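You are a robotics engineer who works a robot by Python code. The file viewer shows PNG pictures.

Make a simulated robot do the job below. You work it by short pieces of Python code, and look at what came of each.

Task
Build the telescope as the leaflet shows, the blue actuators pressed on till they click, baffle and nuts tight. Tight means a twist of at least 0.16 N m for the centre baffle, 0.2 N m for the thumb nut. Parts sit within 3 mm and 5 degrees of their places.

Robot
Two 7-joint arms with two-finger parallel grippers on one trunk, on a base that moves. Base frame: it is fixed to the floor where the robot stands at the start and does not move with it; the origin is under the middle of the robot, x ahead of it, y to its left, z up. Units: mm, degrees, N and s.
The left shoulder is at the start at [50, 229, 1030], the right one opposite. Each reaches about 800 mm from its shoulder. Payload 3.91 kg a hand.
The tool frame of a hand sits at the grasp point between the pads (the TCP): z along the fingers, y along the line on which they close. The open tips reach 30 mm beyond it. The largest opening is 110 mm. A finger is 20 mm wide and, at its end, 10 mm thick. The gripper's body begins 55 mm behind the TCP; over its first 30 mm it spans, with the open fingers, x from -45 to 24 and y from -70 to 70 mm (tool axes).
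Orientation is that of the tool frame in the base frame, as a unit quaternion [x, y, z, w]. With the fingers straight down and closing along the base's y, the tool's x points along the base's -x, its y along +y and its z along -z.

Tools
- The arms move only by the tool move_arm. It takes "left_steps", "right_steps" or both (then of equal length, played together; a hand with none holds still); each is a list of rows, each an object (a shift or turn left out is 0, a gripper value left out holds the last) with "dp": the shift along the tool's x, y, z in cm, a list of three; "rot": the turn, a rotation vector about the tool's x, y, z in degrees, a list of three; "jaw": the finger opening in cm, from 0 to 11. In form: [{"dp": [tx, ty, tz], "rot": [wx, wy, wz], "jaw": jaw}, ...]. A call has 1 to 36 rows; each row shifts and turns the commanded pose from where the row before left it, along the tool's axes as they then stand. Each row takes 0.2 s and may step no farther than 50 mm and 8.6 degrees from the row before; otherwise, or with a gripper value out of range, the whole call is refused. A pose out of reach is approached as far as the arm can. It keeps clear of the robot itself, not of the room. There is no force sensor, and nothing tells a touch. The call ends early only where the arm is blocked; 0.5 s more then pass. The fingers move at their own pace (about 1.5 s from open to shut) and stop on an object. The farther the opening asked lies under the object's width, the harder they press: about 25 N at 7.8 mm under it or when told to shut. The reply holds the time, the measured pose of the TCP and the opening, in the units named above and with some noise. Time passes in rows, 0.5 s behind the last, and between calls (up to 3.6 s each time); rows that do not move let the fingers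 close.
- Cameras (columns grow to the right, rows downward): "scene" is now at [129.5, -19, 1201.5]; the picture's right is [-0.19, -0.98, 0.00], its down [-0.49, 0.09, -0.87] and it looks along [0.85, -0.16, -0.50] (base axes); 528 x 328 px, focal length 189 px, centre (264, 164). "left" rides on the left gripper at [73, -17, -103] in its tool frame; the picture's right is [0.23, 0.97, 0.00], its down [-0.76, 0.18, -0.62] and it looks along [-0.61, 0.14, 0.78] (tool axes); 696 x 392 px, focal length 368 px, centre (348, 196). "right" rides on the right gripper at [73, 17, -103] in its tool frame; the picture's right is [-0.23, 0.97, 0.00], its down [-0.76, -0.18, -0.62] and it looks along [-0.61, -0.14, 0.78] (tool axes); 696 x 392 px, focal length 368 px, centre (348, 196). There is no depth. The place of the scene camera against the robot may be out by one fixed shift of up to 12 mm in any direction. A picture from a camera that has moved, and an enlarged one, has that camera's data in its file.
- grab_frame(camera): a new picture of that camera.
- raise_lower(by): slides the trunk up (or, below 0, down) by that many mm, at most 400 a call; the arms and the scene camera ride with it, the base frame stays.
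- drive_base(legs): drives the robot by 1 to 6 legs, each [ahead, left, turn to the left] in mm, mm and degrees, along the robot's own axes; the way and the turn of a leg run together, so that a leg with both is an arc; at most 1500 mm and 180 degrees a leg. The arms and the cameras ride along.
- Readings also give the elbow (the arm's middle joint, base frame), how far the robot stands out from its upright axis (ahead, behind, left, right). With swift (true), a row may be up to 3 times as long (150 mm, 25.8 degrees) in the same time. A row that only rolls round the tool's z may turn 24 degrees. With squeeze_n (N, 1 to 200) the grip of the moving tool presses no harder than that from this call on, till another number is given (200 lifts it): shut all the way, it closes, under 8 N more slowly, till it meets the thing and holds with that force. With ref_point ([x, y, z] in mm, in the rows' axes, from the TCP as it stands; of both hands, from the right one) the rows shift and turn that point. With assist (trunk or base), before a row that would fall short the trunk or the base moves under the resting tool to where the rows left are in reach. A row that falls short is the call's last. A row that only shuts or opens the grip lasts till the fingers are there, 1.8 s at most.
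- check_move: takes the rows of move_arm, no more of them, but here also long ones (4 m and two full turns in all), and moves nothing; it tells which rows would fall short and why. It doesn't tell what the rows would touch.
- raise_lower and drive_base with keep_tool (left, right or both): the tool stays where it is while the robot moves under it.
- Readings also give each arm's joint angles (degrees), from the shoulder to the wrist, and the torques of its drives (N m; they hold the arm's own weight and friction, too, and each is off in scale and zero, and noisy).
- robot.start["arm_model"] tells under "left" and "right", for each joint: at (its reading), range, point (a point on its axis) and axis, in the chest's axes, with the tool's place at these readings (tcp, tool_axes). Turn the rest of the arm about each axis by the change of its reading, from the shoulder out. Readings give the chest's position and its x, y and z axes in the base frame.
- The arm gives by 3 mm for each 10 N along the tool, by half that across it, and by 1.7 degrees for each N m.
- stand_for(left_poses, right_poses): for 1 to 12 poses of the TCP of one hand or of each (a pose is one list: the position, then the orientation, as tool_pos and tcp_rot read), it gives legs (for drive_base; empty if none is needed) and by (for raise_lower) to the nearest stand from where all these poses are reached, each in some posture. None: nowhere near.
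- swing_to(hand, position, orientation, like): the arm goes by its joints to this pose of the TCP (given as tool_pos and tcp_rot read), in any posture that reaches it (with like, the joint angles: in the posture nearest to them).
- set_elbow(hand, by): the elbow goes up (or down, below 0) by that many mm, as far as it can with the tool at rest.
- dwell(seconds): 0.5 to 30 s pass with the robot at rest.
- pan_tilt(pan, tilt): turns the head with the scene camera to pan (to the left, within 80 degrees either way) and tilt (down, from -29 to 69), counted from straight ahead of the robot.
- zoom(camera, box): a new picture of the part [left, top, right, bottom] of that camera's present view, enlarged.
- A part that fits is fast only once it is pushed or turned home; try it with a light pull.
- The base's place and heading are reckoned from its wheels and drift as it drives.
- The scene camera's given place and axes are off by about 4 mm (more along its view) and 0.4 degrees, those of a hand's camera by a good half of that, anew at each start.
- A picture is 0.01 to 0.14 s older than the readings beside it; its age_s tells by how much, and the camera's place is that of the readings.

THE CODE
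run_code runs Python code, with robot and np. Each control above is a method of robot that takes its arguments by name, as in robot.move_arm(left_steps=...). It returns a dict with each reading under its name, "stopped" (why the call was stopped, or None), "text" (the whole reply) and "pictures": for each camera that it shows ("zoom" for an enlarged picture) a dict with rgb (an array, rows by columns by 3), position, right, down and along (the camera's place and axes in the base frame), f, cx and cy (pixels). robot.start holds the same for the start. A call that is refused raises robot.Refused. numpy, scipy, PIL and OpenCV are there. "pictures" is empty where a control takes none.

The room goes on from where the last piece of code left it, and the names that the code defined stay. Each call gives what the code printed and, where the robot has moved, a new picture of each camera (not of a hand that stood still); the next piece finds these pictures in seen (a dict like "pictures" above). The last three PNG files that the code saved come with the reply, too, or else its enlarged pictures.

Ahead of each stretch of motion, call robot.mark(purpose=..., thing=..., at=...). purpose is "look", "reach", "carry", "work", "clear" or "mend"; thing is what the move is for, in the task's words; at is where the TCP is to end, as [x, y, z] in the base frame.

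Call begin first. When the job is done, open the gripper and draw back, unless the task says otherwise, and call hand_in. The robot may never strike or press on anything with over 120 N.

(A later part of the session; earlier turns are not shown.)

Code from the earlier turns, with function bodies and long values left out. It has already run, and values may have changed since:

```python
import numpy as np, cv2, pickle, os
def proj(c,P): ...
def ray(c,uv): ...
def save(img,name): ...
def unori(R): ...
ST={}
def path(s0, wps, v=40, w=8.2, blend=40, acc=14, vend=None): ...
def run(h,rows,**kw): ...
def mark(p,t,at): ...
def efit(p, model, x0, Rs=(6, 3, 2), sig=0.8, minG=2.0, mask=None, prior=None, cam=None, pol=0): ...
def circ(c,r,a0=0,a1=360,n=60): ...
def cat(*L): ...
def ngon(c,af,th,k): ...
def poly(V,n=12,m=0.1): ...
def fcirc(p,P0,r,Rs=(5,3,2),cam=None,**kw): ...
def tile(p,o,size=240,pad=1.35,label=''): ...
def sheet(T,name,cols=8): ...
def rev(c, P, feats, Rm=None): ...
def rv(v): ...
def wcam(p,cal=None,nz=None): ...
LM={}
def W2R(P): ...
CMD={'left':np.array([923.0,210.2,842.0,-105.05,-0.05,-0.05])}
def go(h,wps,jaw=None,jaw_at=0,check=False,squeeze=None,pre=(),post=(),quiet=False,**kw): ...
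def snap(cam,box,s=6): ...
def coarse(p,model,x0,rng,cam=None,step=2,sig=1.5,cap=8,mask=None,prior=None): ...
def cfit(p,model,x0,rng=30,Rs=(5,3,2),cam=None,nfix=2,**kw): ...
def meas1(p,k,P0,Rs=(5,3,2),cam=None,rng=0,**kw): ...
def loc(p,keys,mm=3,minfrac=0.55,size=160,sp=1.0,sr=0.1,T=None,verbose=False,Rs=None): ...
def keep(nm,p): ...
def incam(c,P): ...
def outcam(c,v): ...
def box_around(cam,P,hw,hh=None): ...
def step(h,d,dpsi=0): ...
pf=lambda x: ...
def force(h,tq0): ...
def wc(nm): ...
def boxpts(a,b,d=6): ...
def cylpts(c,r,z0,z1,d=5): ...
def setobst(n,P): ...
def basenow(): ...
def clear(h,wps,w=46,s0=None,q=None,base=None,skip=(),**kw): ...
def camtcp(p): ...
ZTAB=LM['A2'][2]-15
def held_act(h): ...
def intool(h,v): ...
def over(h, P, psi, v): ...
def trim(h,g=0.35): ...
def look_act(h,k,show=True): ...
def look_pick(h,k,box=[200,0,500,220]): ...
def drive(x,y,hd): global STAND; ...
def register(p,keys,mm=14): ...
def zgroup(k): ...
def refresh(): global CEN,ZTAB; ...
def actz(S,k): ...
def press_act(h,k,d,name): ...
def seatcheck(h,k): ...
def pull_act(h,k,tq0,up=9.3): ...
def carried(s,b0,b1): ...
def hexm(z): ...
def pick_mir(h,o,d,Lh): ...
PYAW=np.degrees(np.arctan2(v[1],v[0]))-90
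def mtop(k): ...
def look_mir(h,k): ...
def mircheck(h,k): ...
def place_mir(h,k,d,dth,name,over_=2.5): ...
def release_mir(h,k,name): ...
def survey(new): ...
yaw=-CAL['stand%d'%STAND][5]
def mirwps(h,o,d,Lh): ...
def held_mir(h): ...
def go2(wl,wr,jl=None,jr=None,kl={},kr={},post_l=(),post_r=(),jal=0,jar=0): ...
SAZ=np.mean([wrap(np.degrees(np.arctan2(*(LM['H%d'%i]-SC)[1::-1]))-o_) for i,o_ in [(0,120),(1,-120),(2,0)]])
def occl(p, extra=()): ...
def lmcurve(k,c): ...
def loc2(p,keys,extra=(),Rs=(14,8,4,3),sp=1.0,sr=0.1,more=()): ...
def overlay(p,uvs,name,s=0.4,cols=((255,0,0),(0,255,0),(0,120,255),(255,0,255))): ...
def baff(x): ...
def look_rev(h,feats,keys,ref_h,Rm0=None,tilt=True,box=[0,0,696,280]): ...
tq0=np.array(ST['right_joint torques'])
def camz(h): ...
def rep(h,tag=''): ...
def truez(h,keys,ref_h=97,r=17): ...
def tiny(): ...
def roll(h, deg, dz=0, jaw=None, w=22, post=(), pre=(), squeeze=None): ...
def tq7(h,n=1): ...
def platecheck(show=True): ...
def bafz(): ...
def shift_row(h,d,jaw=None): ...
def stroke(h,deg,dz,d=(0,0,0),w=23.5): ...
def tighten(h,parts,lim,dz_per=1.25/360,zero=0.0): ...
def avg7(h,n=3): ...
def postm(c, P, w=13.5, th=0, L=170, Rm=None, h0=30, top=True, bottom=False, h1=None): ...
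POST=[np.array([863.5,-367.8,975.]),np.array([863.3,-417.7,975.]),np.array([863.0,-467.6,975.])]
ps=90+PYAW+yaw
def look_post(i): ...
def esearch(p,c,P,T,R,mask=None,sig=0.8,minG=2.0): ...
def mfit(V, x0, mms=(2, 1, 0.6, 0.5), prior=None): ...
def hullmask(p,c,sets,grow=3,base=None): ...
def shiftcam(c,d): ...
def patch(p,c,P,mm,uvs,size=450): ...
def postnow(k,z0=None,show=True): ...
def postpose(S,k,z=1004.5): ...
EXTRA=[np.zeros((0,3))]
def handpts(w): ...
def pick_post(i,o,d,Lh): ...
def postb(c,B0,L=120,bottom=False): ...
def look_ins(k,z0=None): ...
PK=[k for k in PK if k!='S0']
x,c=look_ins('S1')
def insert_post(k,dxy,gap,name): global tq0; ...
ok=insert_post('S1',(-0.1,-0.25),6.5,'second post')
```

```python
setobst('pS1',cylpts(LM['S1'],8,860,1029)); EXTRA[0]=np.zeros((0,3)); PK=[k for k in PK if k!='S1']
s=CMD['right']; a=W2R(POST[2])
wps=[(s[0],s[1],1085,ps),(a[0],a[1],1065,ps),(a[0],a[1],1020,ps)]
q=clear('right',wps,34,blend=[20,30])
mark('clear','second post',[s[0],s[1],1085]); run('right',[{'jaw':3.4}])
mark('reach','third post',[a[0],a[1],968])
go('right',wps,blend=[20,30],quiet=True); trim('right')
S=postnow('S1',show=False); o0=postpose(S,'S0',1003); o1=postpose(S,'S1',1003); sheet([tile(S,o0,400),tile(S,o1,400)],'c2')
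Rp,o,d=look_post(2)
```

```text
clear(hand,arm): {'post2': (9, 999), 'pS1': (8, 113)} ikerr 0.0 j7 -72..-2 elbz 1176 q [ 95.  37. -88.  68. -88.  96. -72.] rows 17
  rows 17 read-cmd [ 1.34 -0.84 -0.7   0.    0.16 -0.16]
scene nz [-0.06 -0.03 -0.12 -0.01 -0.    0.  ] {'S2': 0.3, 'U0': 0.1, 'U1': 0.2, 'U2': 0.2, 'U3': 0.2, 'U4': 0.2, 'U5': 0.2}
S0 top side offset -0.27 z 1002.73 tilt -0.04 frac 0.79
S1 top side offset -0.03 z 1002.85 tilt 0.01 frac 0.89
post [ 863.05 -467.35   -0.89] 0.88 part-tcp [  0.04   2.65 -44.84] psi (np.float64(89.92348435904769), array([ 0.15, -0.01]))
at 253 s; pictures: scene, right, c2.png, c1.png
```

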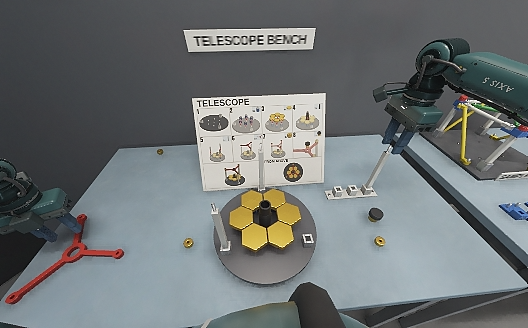

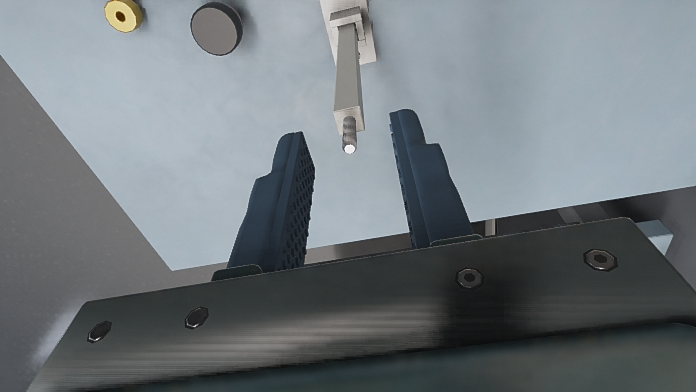

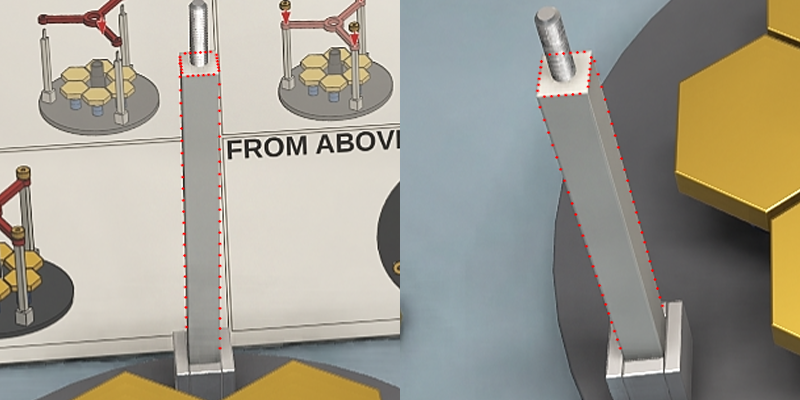

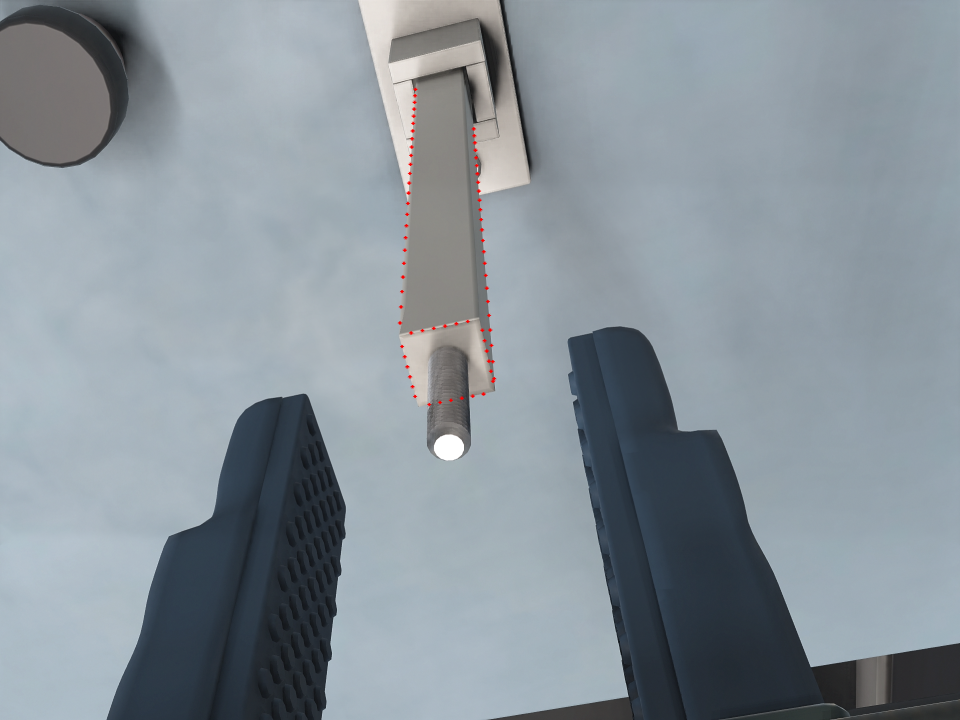

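```python
HELD=pick_post(2,o,d,Rp)
assert 9<ST['right_grip_width']<13
EXTRA[0]=boxpts((-6,-6,0),(6,6,164),6)
s=CMD['right']; t=over('right',LM['S2']+[0,0,12],90+PYAW+yaw,HELD); print(t)
wps=[(s[0],s[1],1050,s[3]),(t[0],t[1],1068,t[3]),t]
clear('right',wps,12,blend=[35,20])
mark('carry','third post',t-[0,0,35,0])
go('right',wps,blend=[35,20],v=34,acc=8); trim('right')
x,c=look_ins('S2')
```

```text
rows 5 read-cmd [-1.17  0.2   2.58  0.    0.02 -0.19]
w 11.3
top in tool [-1.53 -0.9  -6.55] tilt -0.70 [(48, 72)]
[ 697.17 -210.21 1031.02   90.32]
clear(hand,arm): {'S2': (4, 999), 'mT4': (29, 999), 'mT3': (31, 999)} ikerr 0.0 j7 -72..-14 elbz 1161 q [ 98.  27. -86. 116. -80.  94. -14.] rows 12
right t 258.6 p [ 695.3 -209.8 1030.4] psi 90.32 tilt [-0.    0.16] w 11.3 q [98.9, 27.2, -85.5, 116.1, -78.8, 94.2, -13.7] elb [608.5, -494.1, 1198.7] tq [12.84, -0.38, 6.27, -0.41, -0.08, -0.07, -0.05] stop None
  rows 16 read-cmd [-1.87  0.41 -0.62  0.   -0.    0.16]
no landmarks in right
scene nz [-0.28 -0.06  0.04  0.    0.   -0.01] {'U0': 0.2, 'U1': 0.2, 'U2': 0.2, 'U3': 0.1, 'U4': 0.1, 'U5': 0.1}
  socket right [-1.45  1.22 22.21] [(27, 56)]
  socket scene [-0.08 -0.05 22.1 ] [(35, 56)]
to socket [  3.35   0.11 -11.73] tilt [-0.2   0.16] [(36, 48), (45, 48)] held says [  5.01  -1.34 -11.73]
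at 259 s; pictures: scene, right, c1.png
```

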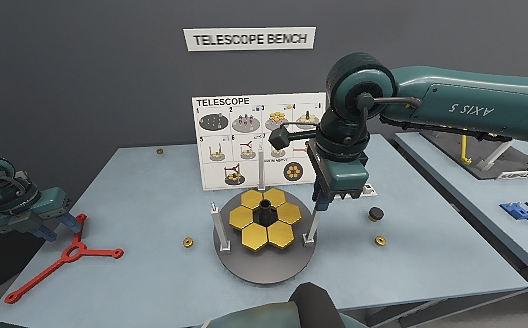

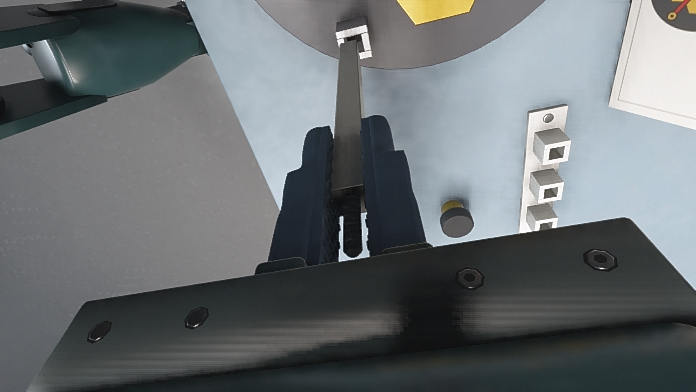

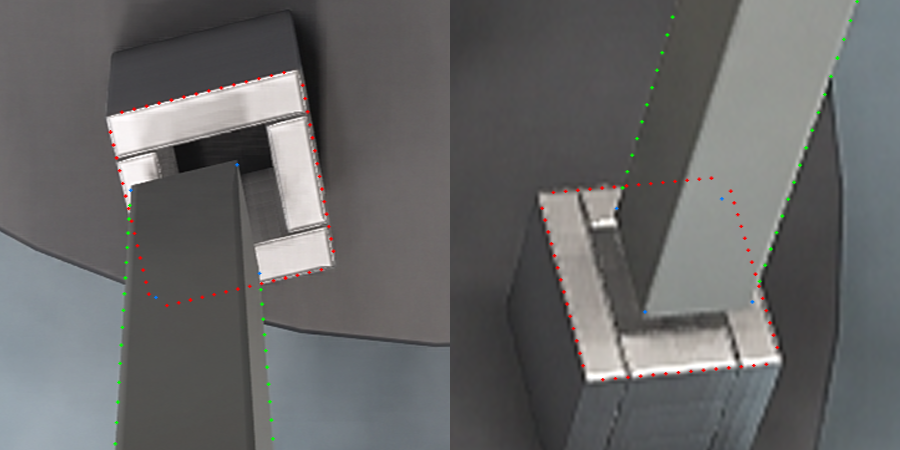

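```python
HELD=incam(c,x[:3]-[0,0,0.8])
go('right',[step('right',[3.35,0.1,-2]),step('right',[3.35,0.1,-4])],v=3,acc=2,blend=1,quiet=True)
x,c=look_ins('S2')
```

```text
rows 3 read-cmd [-0.17  0.47  1.    0.    0.16  0.11]
no landmarks in right
scene nz [-0.22 -0.02  0.01  0.    0.   -0.01] {'U0': 0.1, 'U1': 0.1, 'U2': 0.1, 'U3': 0.1, 'U4': 0.1, 'U5': 0.1}
  socket right [-0.14 -0.52 22.22] [(40, 56)]
  socket scene [-0.08 -0.05 22.08] [(35, 56)]
to socket [-1.8   0.48 -6.44] tilt [-0.13  0.14] [(39, 48), (43, 48)] held says [-1.71  1.12 -6.44]
at 260 s; pictures: scene, right, c1.png
```

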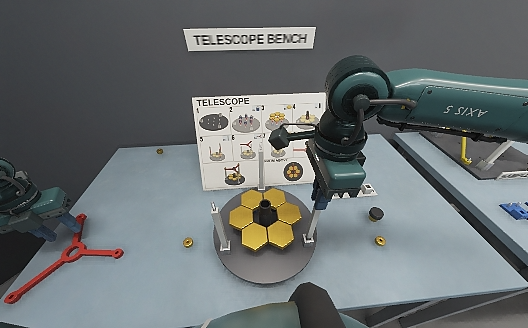

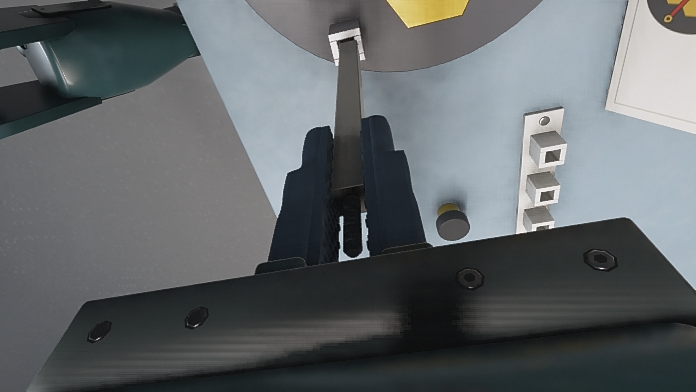

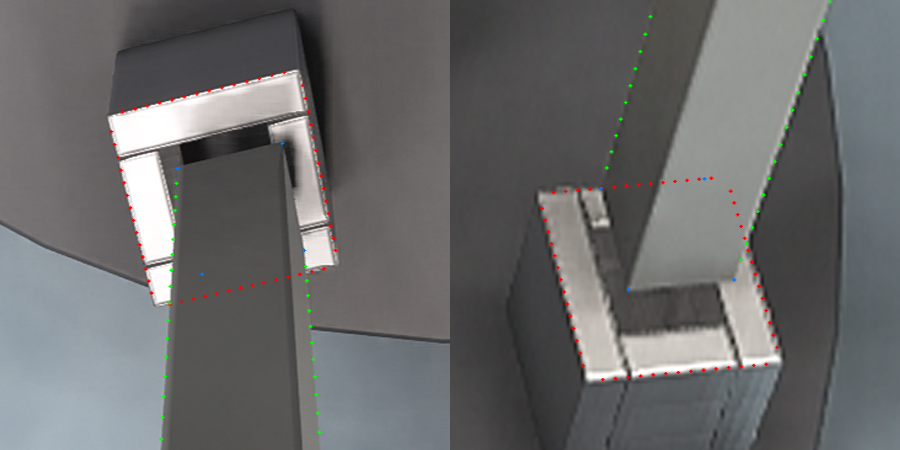

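```python
HELD=incam(c,x[:3])
go('right',[step('right',[-1.5,0.4,0])],v=1.5,acc=1,quiet=True)
x,c=look_ins('S2')
d=LM['S2']-x[:3]
if np.abs(d[:2]).max()<0.7:
    ok=insert_post('S2',d[:2]*0.7,-d[2],'third post'); print(ok)
```

```text
rows 2 read-cmd [ 0.13  0.07  1.    0.   -0.    0.11]
no landmarks in right
scene nz [-0.16 -0.02  0.01  0.    0.   -0.01] {'U0': 0.1, 'U1': 0.2, 'U2': 0.1, 'U3': 0.1, 'U4': 0.1, 'U5': 0.1}
  socket right [-1.36  0.15 21.85] [(41, 56)]
  socket scene [-0.08 -0.05 22.08] [(35, 56)]
to socket [-1.15  0.46 -7.86] tilt [-0.17  0.08] [(39, 48), (44, 48)] held says [ 0.12 -0.11 -7.86]
at 260 s; pictures: scene, c1.png
```

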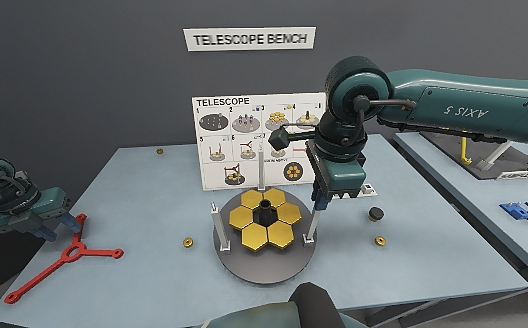

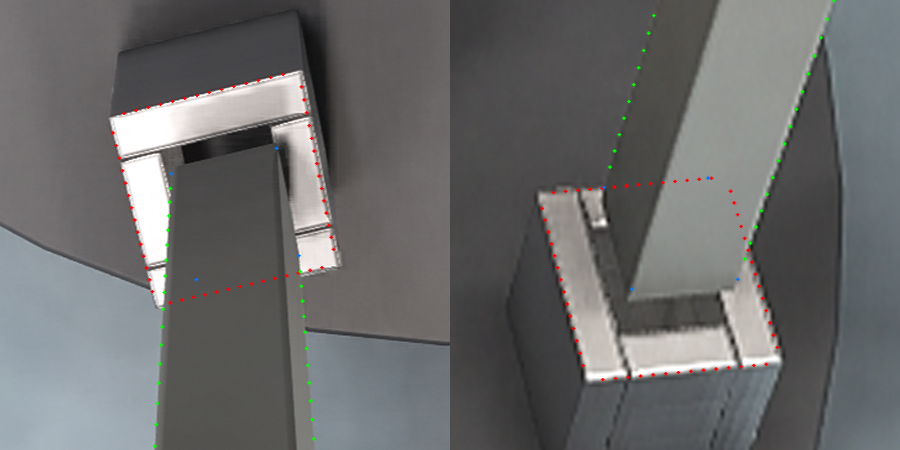

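```python
ok=insert_post('S2',(-0.4,0.25),6.8,'third post'); print(ok); tiny()
```

```text
rows 4 read-cmd [ 1.03 -1.38  1.8   0.    0.16  0.11]
  lag -0.1 F [ 1.01  1.99 -2.34]
  rows 5 read-cmd [-0.27  0.32  2.8   0.    0.08  0.02]
  depth 24.7 lag 1.3 F [ 0.6   1.87 -6.79]
True
at 262 s; pictures: scene, right, c1.png
```

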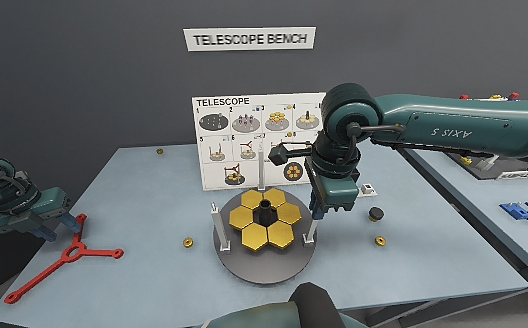

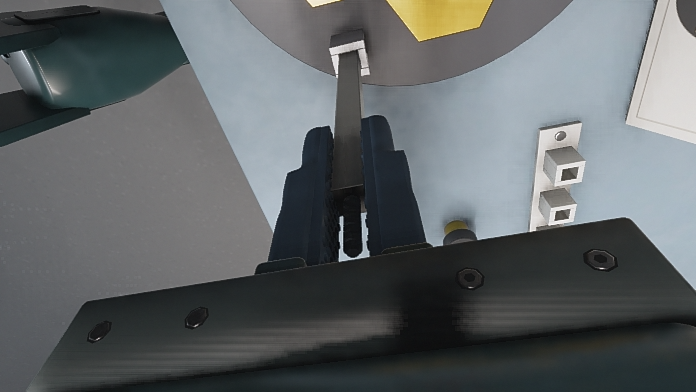

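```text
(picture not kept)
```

```python
setobst('pS2',cylpts(LM['S2'],8,860,1029)); EXTRA[0]=np.zeros((0,3)); PK=[k for k in PK if k not in('S2','C')]
s=CMD['right']; a=W2R(LM['N2'])
wps=[(s[0],s[1],1080,ps),(a[0],a[1]+10,1060,115),(a[0],a[1],900,150),(a[0],a[1],858,150)]
q=clear('right',wps,42,blend=[18,70,20])
mark('clear','third post',[s[0],s[1],1080]); run('right',[{'jaw':3.4}])
mark('reach','first thumb nut',[a[0],a[1],833])
go('right',wps,blend=[18,70,20],jaw=42,jaw_at=3,quiet=True); trim('right')
S=postnow('S2',show=False); T=[tile(S,postpose(S,k,1003),330) for k in('S0','S1','S2')]
Ls=snap('left',[110,0,450,240],5); c=Ls['wc']=wcam(Ls); P,R=camtcp(Ls)
o=meas1(Ls,'HH',LM['HH'],cam=c,rng=40); o0=meas1(Ls,'H0',LM['H0'],cam=c,rng=40); print(o['x'],o['frac'],o0['x'],o0['frac'],LM['HH'],LM['H0'],P)
oo=fcirc(Ls,o['P'],22,Rs=(14,6,3),cam=c); print('hub outer',oo['x'],oo['frac'])
sheet(T,'c2'); overlay(Ls,[o['uv'],o0['uv'],oo['uv']],'c1',0.6);
```

```text
clear(hand,arm): {'N2': (11, 999), 'pS2': (12, 113)} ikerr 0.0 j7 -107..-14 elbz 1109 q [  76.   60.  -93.  114. -103.   79. -107.] rows 14
  rows 14 read-cmd [-0.32  0.62  0.1   0.09 -0.06 -0.22]
scene nz [-0.12 -0.02 -0.03 -0.    0.   -0.01] {'U0': 0.1, 'U1': 0.2, 'U2': 0.2, 'U3': 0.1, 'U4': 0.1, 'U5': 0.1}
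S0 top side offset -0.33 z 1002.75 tilt -0.06 frac 0.76
S1 top side offset -0.02 z 1002.87 tilt -0.00 frac 0.94
S2 top side offset -0.28 z 1002.54 tilt 0.00 frac 0.94
[744.65 378.26  13.79] 0.9333333333333333 [653.58 448.12   3.97] 0.9833333333333333 [743.76 377.38 810.89] [652.31 446.92 810.89] [775.74 390.81 875.52]
hub outer [744.61 377.39  22.82] 0.3333333333333333
at 266 s; pictures: scene, right, c2.png, c1.png
```

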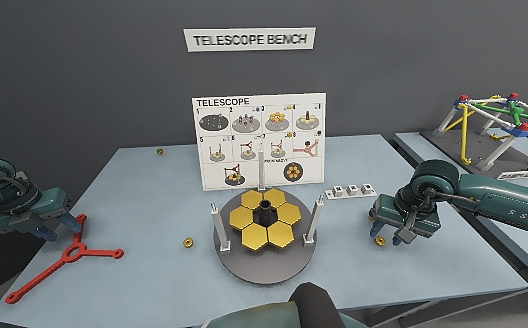

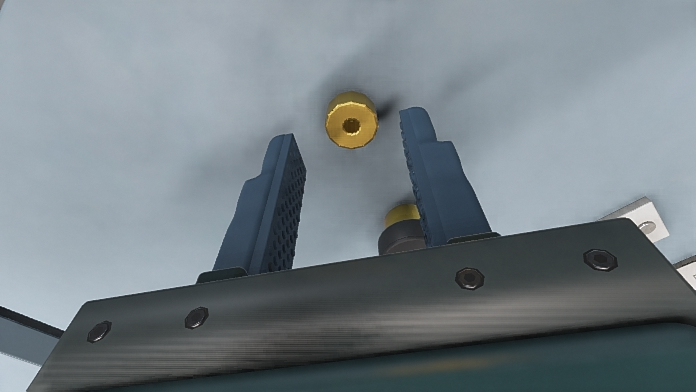

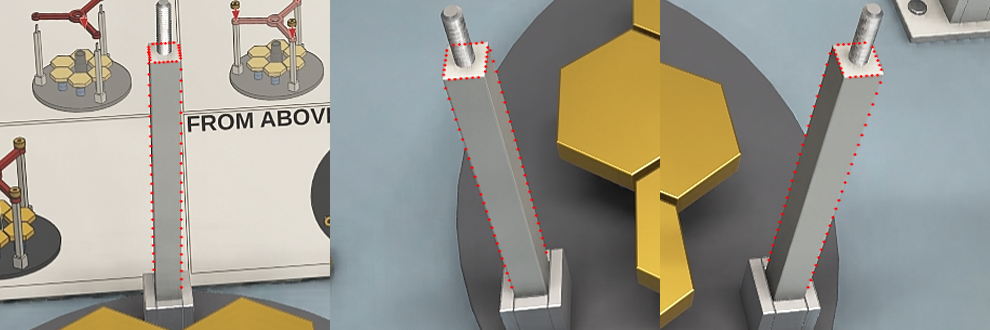

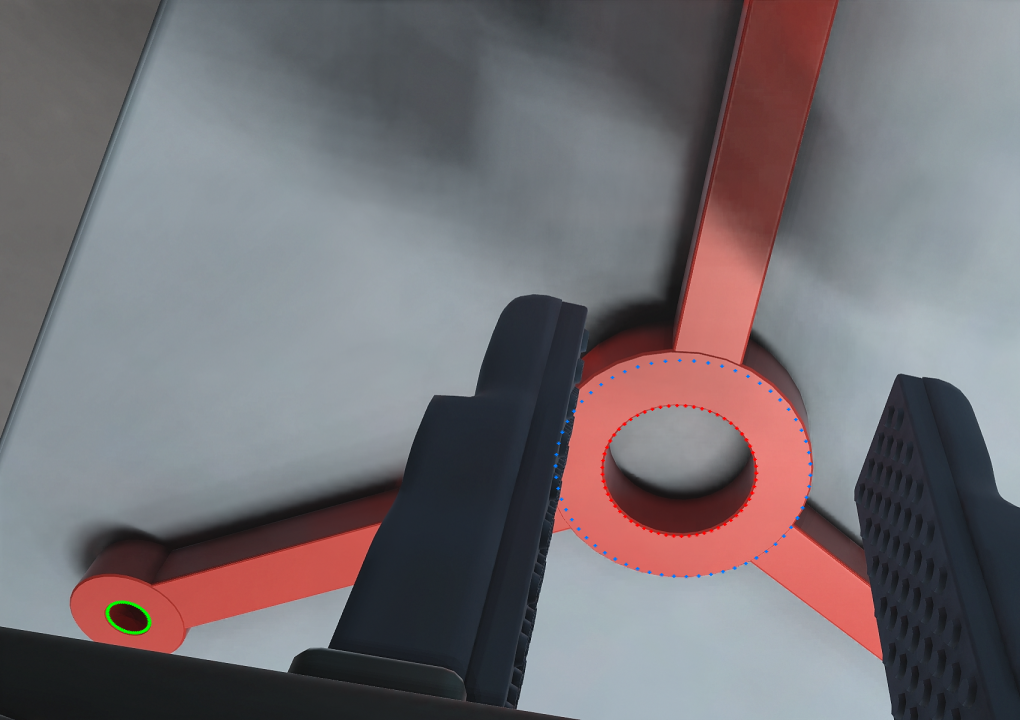

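```python
ZN=LM['N2'][2]; print(ZN,ZTAB)
def nutm(P,af,th,c,hh=15.0,side=True):
    V=ngon(P,af,th,12); L=[poly(V,4,0.2)]
    return cat(*L)
def look_nut(h,k,P0=None,rng=60):
    Lh=snap(h,[280,40,430,220]); c=Lh['wc']=wcam(Lh); P,R=camtcp(Lh); P0=LM[k] if P0 is None else P0; z=P0[2]
    o=cfit(Lh,lambda x:cat(circ((x[0],x[1],z),3.45,n=30),circ((x[0],x[1],z),11.6,n=60)),P0[:2],rng,(8,5,4),c)
    oh=fcirc(Lh,np.r_[o['x'],z],3.45,Rs=(6,4,3),cam=c)
    best=max([efit(Lh,lambda x:nutm((x[0],x[1],z),x[2],x[3],c),[o['x'][0],o['x'][1],23,th],(7,4,3),cam=c) for th in(0,7.5,15,22.5)],key=lambda q:q['n']-q['rms'])
    print(h,'nut 12-gon',best['x'],'%.2f'%best['frac'],'hole',oh['x'],'%.2f'%oh['frac'],'tcp',P,'psi %.1f'%unori(R)[0])
    return Lh,best,oh,P,R
Rn,nb,nh,Pn,Rr=look_nut('right','N2'); save(patch(Rn,Rn['wc'],nh['P'],18,[nb['uv'],nh['uv']],700),'c1')
```

```text
814.5963672016393 799.4929923360744
right nut 12-gon [ 693.39 -420.14   22.67    4.41] 0.92 hole [ 693.46 -420.07    3.4 ] 0.80 tcp [ 693.53 -420.87  857.83] psi 149.6
at 266 s; pictures: c1.png
```

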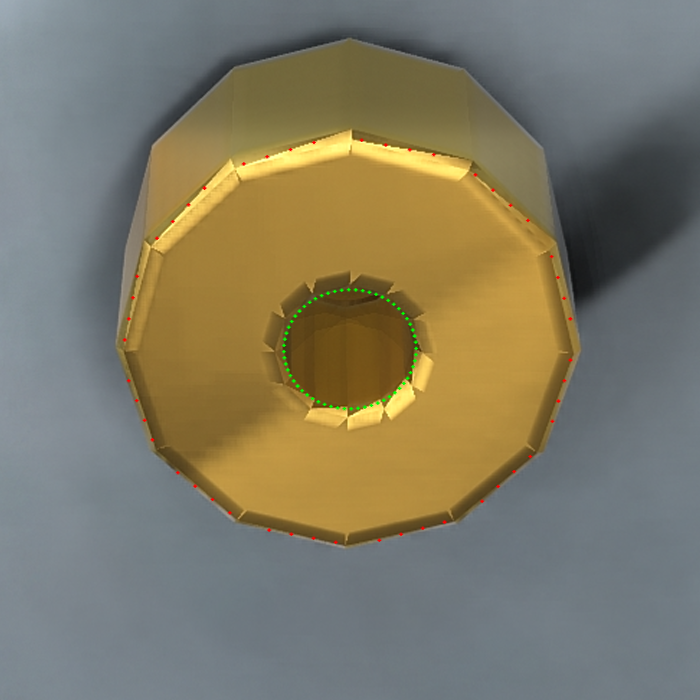

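```python
dr=np.r_[nb['x'][:2],ZTAB+33]-Pn; dps=(nb['x'][3]-unori(Rr)[0]+15)%30-15
wr=[step('right',[dr[0],dr[1],-8],dps),step('right',dr,dps)]
Pl,Rl=camtcp(Ls); e=np.array([np.cos(np.radians(SAZ)),np.sin(np.radians(SAZ))]); dl=np.r_[o['x'][:2]+35.5*e,ZTAB+32.5]-Pl; dpl=SAZ-unori(Rl)[0]; print(dr,dps,dl,dpl)
wl=[step('left',[dl[0],dl[1],-12],dpl),step('left',dl,dpl)]
kl=dict(v=16,acc=7,blend=6); kr=dict(v=9.5,acc=4,blend=6); print(len(path(CMD['left'],wl,**kl)),len(path(CMD['right'],wr,**kr)))
nl,nr=len(path(CMD['left'],wl,**kl)),len(path(CMD['right'],wr,**kr)); Z0={'dp':[0,0,0]}
mark('reach','spider',step('left',dl))
go2(wl,wr,kl=kl,kr=kr,post_l=[Z0]*max(0,nr-nl)+[{'jaw':0}],post_r=[Z0]*max(0,nl-nr)+[{'jaw':0}]); print(ST['left_grip_width'],ST['right_grip_width'])
def held_nut(h):
    Lh=snap(h,[290,70,420,220]); c=Lh['wc']=wcam(Lh); P,R=camtcp(Lh); psi=unori(R)[0]
    q=cfit(Lh,lambda x:cat(poly(ngon((x[0],x[1],ZN),22.7,x[2],12),4,0.2),circ((x[0],x[1],ZN),3.42,n=24)),[P[0],P[1],psi],40,(8,5,3),c,mask=occl(Lh)); Pc=np.r_[q['x'][:2],ZN]
    print(h,'nut top in tool',R.inv().apply(Pc-P),'dth %.1f'%(q['x'][2]-psi),q['n'],len(q['e'])); return incam(c,Pc),patch(Lh,c,Pc,20,[q['uv']],450)
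HN={}; HN['right'],im1=held_nut('right')
Ls2=snap('left',[250,0,450,250],6); c=Ls2['wc']=wcam(Ls2); P,R=camtcp(Ls2)
oh=cfit(Ls2,lambda x:circ((x[0],x[1],LM['HH'][2]),x[2]),[LM['HH'][0],LM['HH'][1],13.7],40,(6,4,3),c,mask=occl(Ls2)); Pc=np.r_[oh['x'][:2],LM['HH'][2]]; print('hub in tool',R.inv().apply(Pc-P),oh['x'][2],oh['n'])
HSP=incam(c,Pc); im2=overlay(Ls2,[oh['uv']],None,0.3); save(np.hstack([im1,im2]),'c1')
```

```text
[ -0.14   0.74 -25.34] 4.8400172817146085 [  1.65   1.18 -43.53] 0.3645071120651586
5 5
hands apart 668
left q [81.4, 99.1, -106.7, 99.5, -93.0, 64.7, 37.3] read-cmd [-1.1  -0.92 -0.88 -0.13 -0.03 -0.2 ] None
right q [72.8, 58.8, -93.5, 112.5, -105.6, 76.7, -111.9] read-cmd [ 0.93 -0.53  1.1  -0.17 -0.   -0.03] None
11.5 22.6
right nut top in tool [-0.67 -0.22 19.25] dth 2.5 41 46
hub in tool [-34.74   0.08  19.75] 13.665499311766204 7
at 269 s; pictures: scene, right, left, c1.png
```

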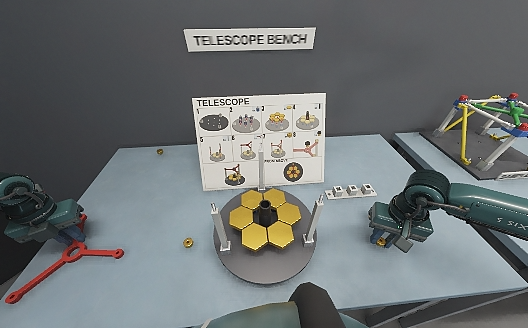

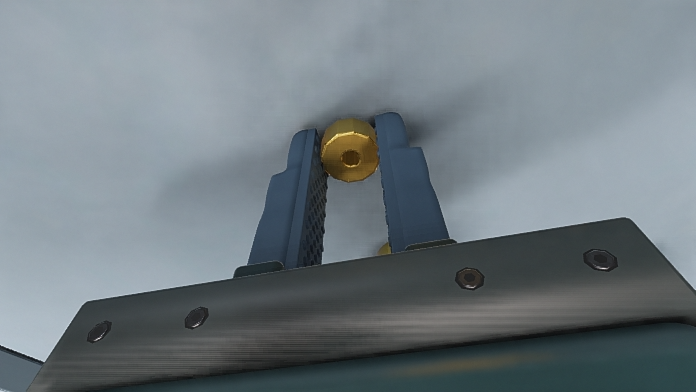

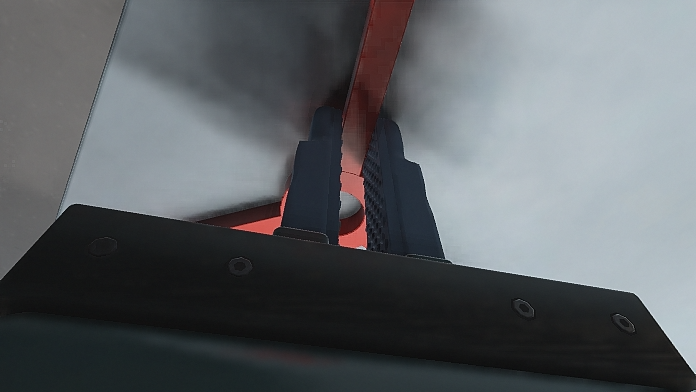

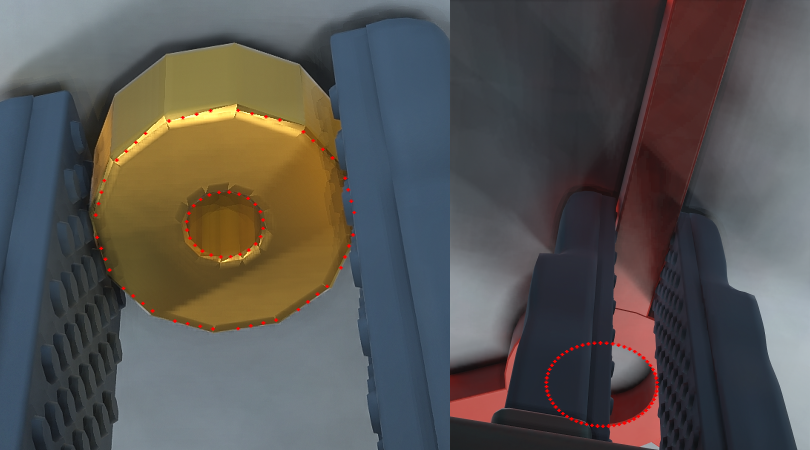

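```python
S=postnow('S2',show=False); cs=S['wc']; T=[]
for i in range(3):
    k='S%d'%i; op=postpose(S,k,1002.8); u=ray(cs,proj(cs,LM[k]))[:2]; u/=np.linalg.norm(u); xy=LM[k][:2]+np.array([-u[1],u[0]])*op['x'][0]
    F=lambda z:[('sil',3.0,1005,z-2),('far',2.1,z,0.8),('near',2.1,z,0.8)]
    q=cfit(S,lambda x:rev(cs,(xy[0]-u[1]*x[0],xy[1]+u[0]*x[0],0),F(x[1])),[0,1026.3],6,(3,2),cs); print('  stud',q['x'],'%.2f'%q['frac']); T.append(tile(S,q,300,pad=1.6))
    LM['K%d'%i]=np.r_[xy+np.array([-u[1],u[0]])*q['x'][0],q['x'][1]]; LM['Q%d'%i]=np.r_[xy,op['x'][1]]
CK=np.mean([LM['K%d'%i] for i in range(3)],0); print(CK,[(np.linalg.norm((LM['K%d'%i]-CK)[:2]).round(2),np.degrees(np.arctan2(*(LM['K%d'%i]-CK)[1::-1])).round(2)) for i in range(3)])
sheet(T,'c2')
sp=np.vstack([np.linspace([-35,0,z],[-35+126*np.cos(a_),126*np.sin(a_),z],25) for a_ in np.radians([0,120,240]) for z in(20,31)]); EXTRA[0]=sp
s=CMD['left']; t=over('left',np.r_[CK[:2],CK[2]+10+11.4],PYAW+yaw,HSP); print(t)
wps=[(s[0],s[1],930,s[3]),(790,250,1090,15),(t[0],t[1],1095,t[3]),t]
clear('left',wps,12,blend=[40,70,22])
mark('carry','spider',t-[0,0,33,0])
go('left',wps,blend=[40,70,22],v=32,acc=7); trim('left')
Ss=snap('scene',[185,110,345,285]); save(Ss['rgb'],'c1')
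```

```text
scene nz [-0.18  0.01  0.    0.    0.   -0.01] {'U0': 0.1, 'U1': 0.2, 'U2': 0.2, 'U3': 0.1, 'U4': 0.1, 'U5': 0.1}
S0 top side offset -0.30 z 1002.74 tilt -0.05 frac 0.75
  stud [   0.06 1027.1 ] 0.84
S1 top side offset -0.04 z 1002.91 tilt -0.01 frac 0.93
  stud [   0.04 1027.45] 0.91
S2 top side offset -0.28 z 1002.58 tilt 0.00 frac 0.96
  stud [   0.02 1027.11] 0.96
[ 755.04 -118.05 1027.22] [(np.float64(115.0), np.float64(-0.2)), (np.float64(115.02), np.float64(119.74)), (np.float64(115.11), np.float64(-120.22))]
[ 788.82 -111.72 1068.23    0.32]
clear(hand,arm): {'pS0': (8, 999), 'pS1': (8, 999), 'pS2': (8, 999)} ikerr 0.0 j7 37..90 elbz 1151 q [100.  25. -82. 100. -79. 100.  90.] rows 20
left t 274.2 p [ 791.  -111.8 1068.8] psi 0.57 tilt [0.23 0.  ] w 11.5 q [102.2, 25.4, -85.0, 99.8, -77.3, 98.1, 89.4] elb [765.8, 187.2, 1214.4] tq [14.83, 1.16, 7.9, -1.65, -0.01, -0.03, -0.05] stop None
  rows 26 read-cmd [ 2.18 -0.08  0.57  0.25  0.23  0.  ]
at 274 s; pictures: scene, left, c2.png, c1.png
```

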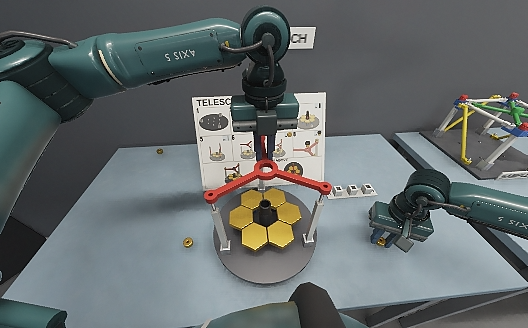

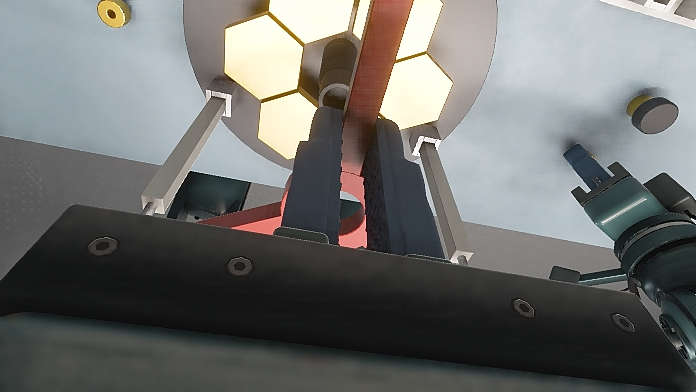

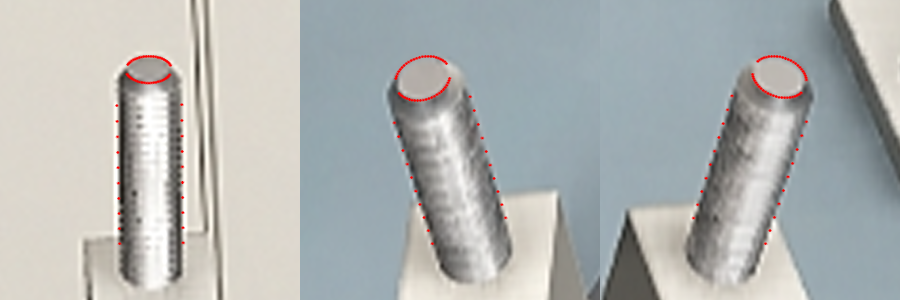

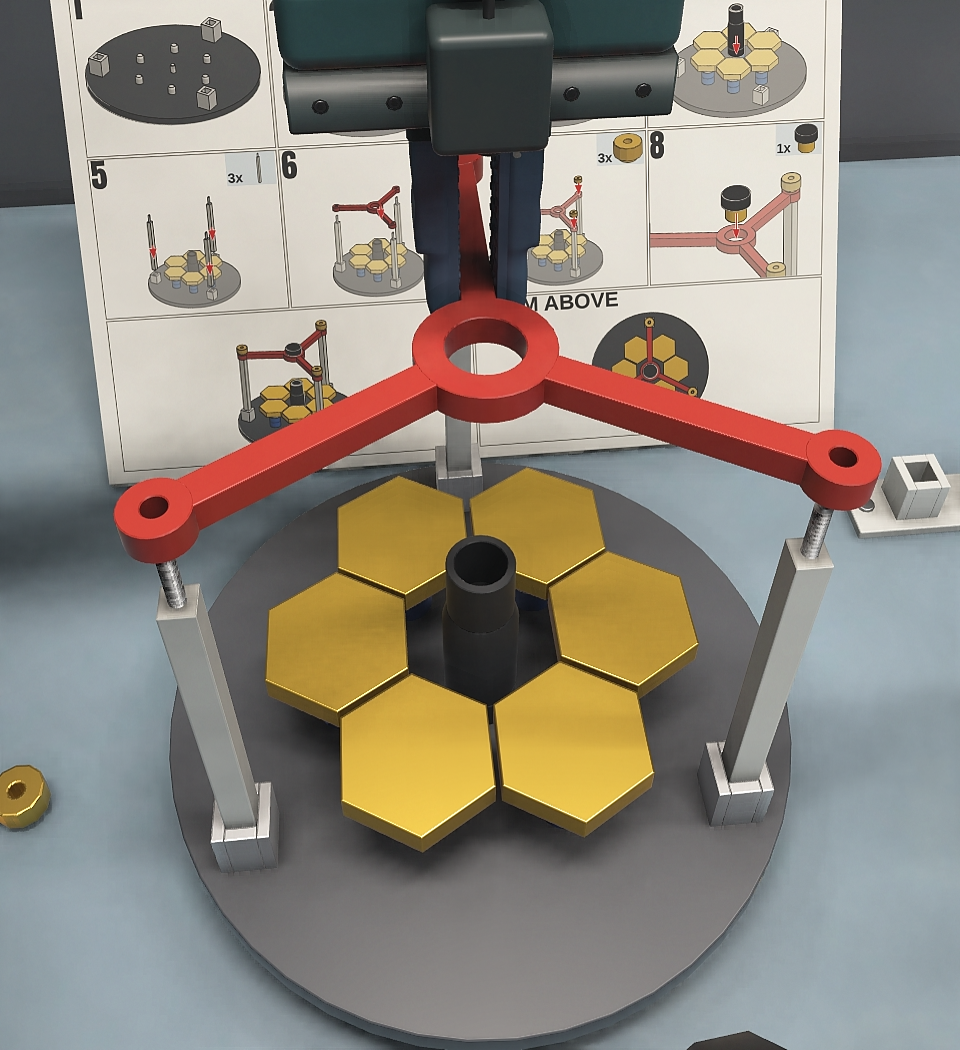

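```python
def spider(x,parts=(1,2)):
    L=[circ((0,0,0),x[6],n=40),circ((0,0,0),x[7],n=40)]
    for i in parts:
        a=np.radians(120*i); p=(114.9*np.cos(a),114.9*np.sin(a),0); L+=[circ(p,x[8],n=30),circ(p,x[9],120*i-130,120*i+130,30)]
    A,T=cat(*L); R=rv([x[4],x[5],0])@rv([0,0,x[3]]); return A@R.T+x[:3],T@R.T
def sholes(x): return np.array([[114.9*np.cos(a),114.9*np.sin(a),-11.4] for a in np.radians([0,120,240])])@(rv([x[4],x[5],0])@rv([0,0,x[3]])).T+x[:3]
def look_spider(z0,use_hand=True):
    S=snap('scene',[185,110,345,285]); cs=loc(S,PK,mm=2.5,minfrac=0.7)
    # tie the camera to the two near posts as well
    x0=np.r_[CK[:2],z0,PYAW,0,0,13.5,23.4,3.95,10.4]
    x0[:2]=coarse(S,lambda y:spider(np.r_[y,x0[2:]]),x0[:2],24,cs)
    o=mfit([(S,cs,spider,None)],x0,(3,2,1.2,0.7,0.5),prior=lambda x:np.r_[x[4:6]/1.0,(x[6:]-x0[6:])/0.3]); x=o['x']; print('scene',x,o['inl'])
    H=sholes(x); print(np.array([LM['K%d'%i]-H[i] for i in range(3)]))
    if use_hand:
        Lh=snap('left',[0,0,696,280],5); c=loc2(Lh,PK,Rs=(18,10,5,3),more=[poly(ngon(LM[k],22.1,PYAW,4),8) for k in('S1','S2')]+[postm(wcam(Lh),LM['Q%d'%i],12,PYAW,140,h0=3) for i in(1,2)])
        P,R=camtcp(Lh); print('hand: hub',outcam(c,HSP),'hand yaw, tilt',unori(R))
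    save(np.hstack([patch(S,cs,H[1]+[0,0,0],22,o['uv'],400),patch(S,cs,x[:3],35,o['uv'],400),patch(S,cs,H[2],22,o['uv'],400)]),'c1')
    return x,H
xs,Hs=look_spider(CK[2]+21.4)
```

```text
scene nz [-0.08 -0.   -0.12 -0.    0.02 -0.01] {'U0': 0.2, 'U1': 0.1, 'U2': 0.1, 'U3': 0.1, 'U4': 0.1, 'U5': 0.1}
scene [ 755.1  -119.13 1048.44   -0.08    0.16    0.14   13.47   23.87    3.98   10.91] [(189, 200)]
[[  0.06   0.8   -9.66]
 [  0.22   1.32 -10.  ]
 [ -0.38   1.    -9.8 ]]
left loc2 [ 0.91 -0.08  0.96  0.   -0.02 -0.  ] n 160 of 296 rms 0.54
hand: hub [ 755.72 -118.85 1049.01] hand yaw, tilt (np.float64(0.05798111225943896), array([0.02, 0.09]))
at 274 s; pictures: c1.png
```

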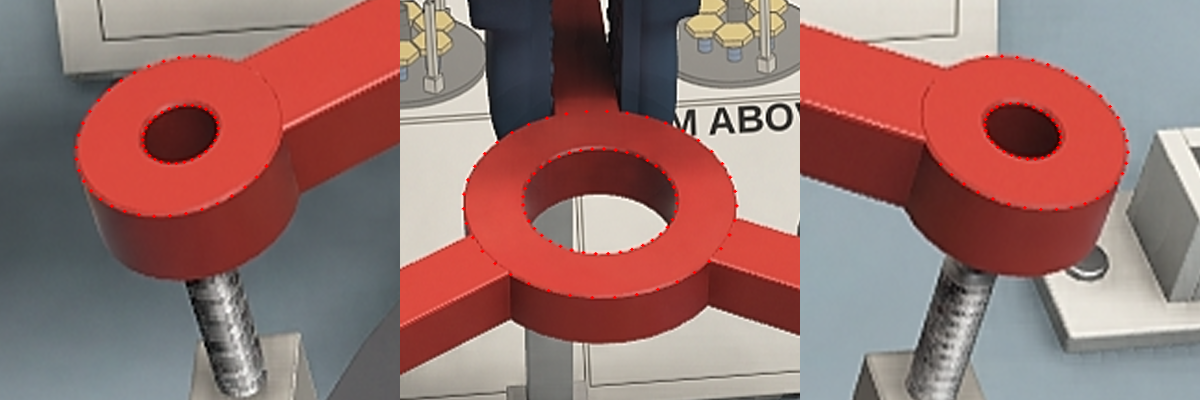

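```python
go('left',[step('left',[-0.1,1.0,-3],-0.12),step('left',[-0.1,1.0,-7.3],-0.12)],v=3.5,acc=2,blend=2,quiet=True)
xs,Hs=look_spider(CK[2]+11.4+2.5)
```

```text
rows 3 read-cmd [ 1.92  0.15 -0.33  0.28  0.03  0.  ]
scene nz [-0.01  0.   -0.14 -0.    0.01 -0.01] {'U0': 0.2, 'U1': 0.1, 'U2': 0.1, 'U3': 0.1, 'U4': 0.0, 'U5': 0.1}
scene [ 755.44 -118.04 1041.17   -0.04    0.15    0.17   13.48   23.88    3.98   10.93] [(191, 200)]
[[-0.27 -0.36 -2.32]
 [-0.05  0.27 -2.76]
 [-0.78 -0.04 -2.58]]
left loc2 [ 0.25 -0.39  0.89 -0.03  0.03 -0.02] n 168 of 286 rms 0.44
hand: hub [ 755.99 -118.15 1042.17] hand yaw, tilt (np.float64(-0.08424587165926072), array([0.04, 0.01]))
at 275 s; pictures: scene, left, c1.png
```

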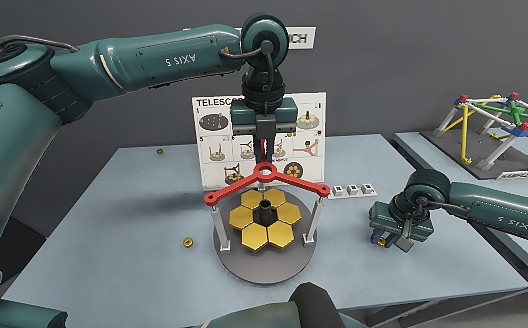

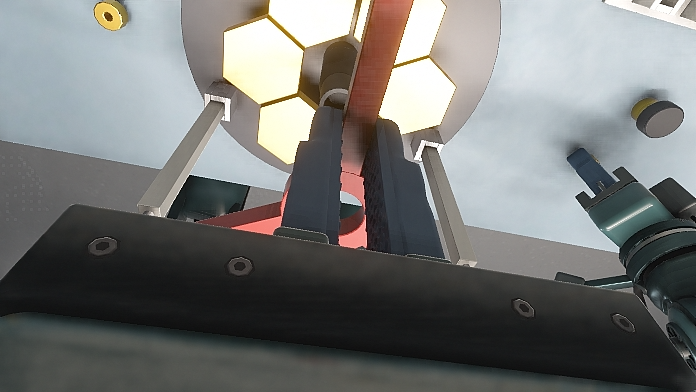

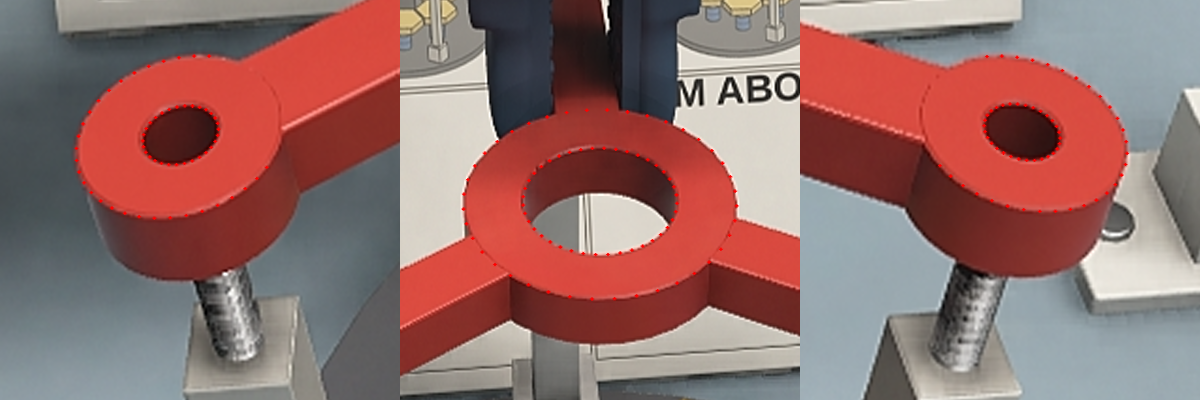

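```python
tq0=np.array(ST['left_joint torques']); z0=camz('left'); c0=CMD['left'][2]
go('left',[step('left',[-0.5,0,-0.8],-0.1),step('left',[-0.5,0,-8.5],-0.1)],v=3,acc=1.5,blend=0.5,quiet=True)
print('lag %.1f'%((camz('left')-z0)-(CMD['left'][2]-c0)),force('left',tq0))
xs,Hs=look_spider(CK[2]+11.4-6,False)
if abs(xs[2]-(CK[2]+5.4))<1.8 and np.abs(xs[4:6]).max()<0.8:
    go('left',[step('left',[0,0,(1002.8+11.4)-xs[2]-2.0])],v=6,acc=3,quiet=True); print(force('left',tq0))
    xs,Hs=look_spider(1002.8+11.4,False)
```

```text
rows 4 read-cmd [ 0.92 -0.15 -0.43  0.38  0.15  0.  ]
lag 0.1 [ 0.3  -0.91  0.53]
scene nz [-0.01  0.01 -0.13 -0.    0.01 -0.01] {'U0': 0.2, 'U1': 0.1, 'U2': 0.1, 'U3': 0.1, 'U4': 0.0, 'U5': 0.2}
scene [ 754.27 -118.06 1032.88   -0.04    0.12    0.13   13.48   23.86    3.98   10.92] [(189, 200)]
[[ 0.9  -0.34  5.9 ]
 [ 1.12  0.3   5.63]
 [ 0.38 -0.02  5.71]]
  rows 5 read-cmd [-0.48 -0.35  3.75  0.38  0.03 -0.11]
[ 0.13 -2.75 -8.22]
scene nz [-0.09 -0.05 -0.08 -0.    0.01 -0.01] {'U1': 0.1, 'U2': 0.1, 'U3': 0.0, 'U4': 0.1}
scene [ 754.24 -118.11 1014.75    0.04    0.13    0.13   13.51   23.89    4.09   10.94] [(161, 200)]
[[ 0.92 -0.45 24.01]
 [ 1.28  0.42 23.73]
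 [ 0.27  0.1  23.85]]
at 278 s; pictures: scene, left, c1.png
```

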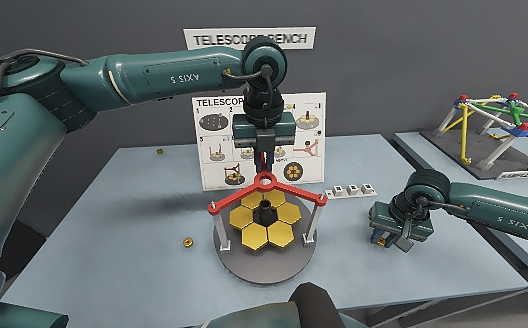

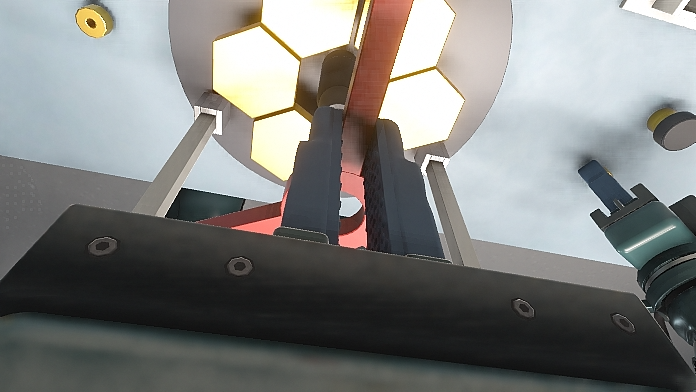

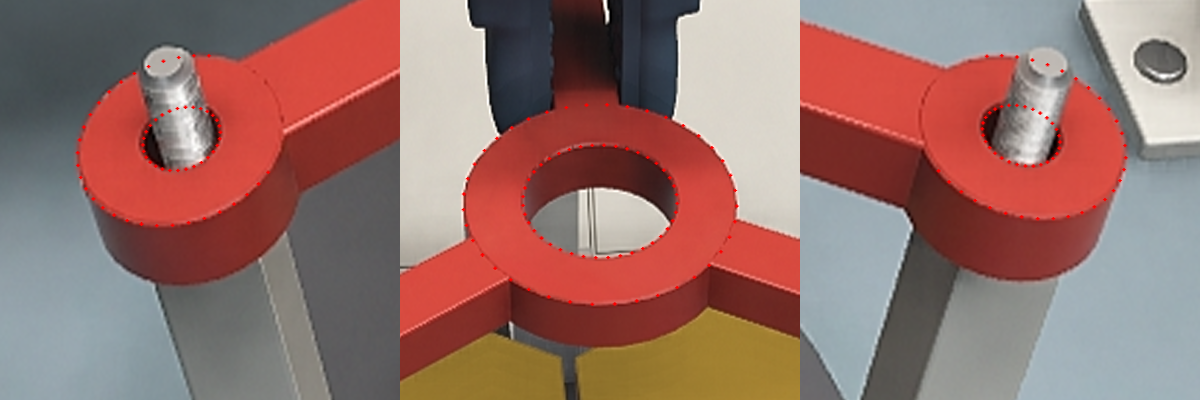

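```python
EXTRA[0]=np.zeros((0,3))
setobst('spider',np.vstack([np.linspace(np.r_[CK[:2],1014.7]+[0,0,z],np.r_[LM['K%d'%i][:2],1014.7]+[0,0,z],30) for i in range(3) for z in(0,-12)]+[cylpts(CK,24,1003,1015)]+[cylpts(LM['K%d'%i],11,1003,1015) for i in range(3)]))
s=CMD['left']; a=W2R(LM['N1'])
wps=[(s[0],s[1],1090,s[3]),(a[0]+15,a[1]+30,1085,0),(a[0],a[1]+12,930,0),(a[0],a[1],858,0)]
wps=[(s[0],s[1],1090,s[3]),(a[0]+10,a[1]+25,1085,s[3]+40),(a[0],a[1]+8,930,90),(a[0],a[1],858,90)]
q=clear('left',wps,42,blend=[18,50,20]); clear('left',[(a[0],a[1],832,90)],42,s0=wps[-1],q=q)
```

```text
clear(hand,arm): {'N1': (13, 999), 'spider': (7, 53)} ikerr 0.0 j7 89..169 elbz 1124 q [  81.   67. -103.  130. -107.   76.  169.] rows 17
clear(hand,arm): {'N1': (7, 999)} ikerr 0.0 j7 169..169 elbz 1114 q [  78.   65. -105.  128. -110.   73.  169.] rows 2
at 278 s; pictures: none, as the robot has not moved
```

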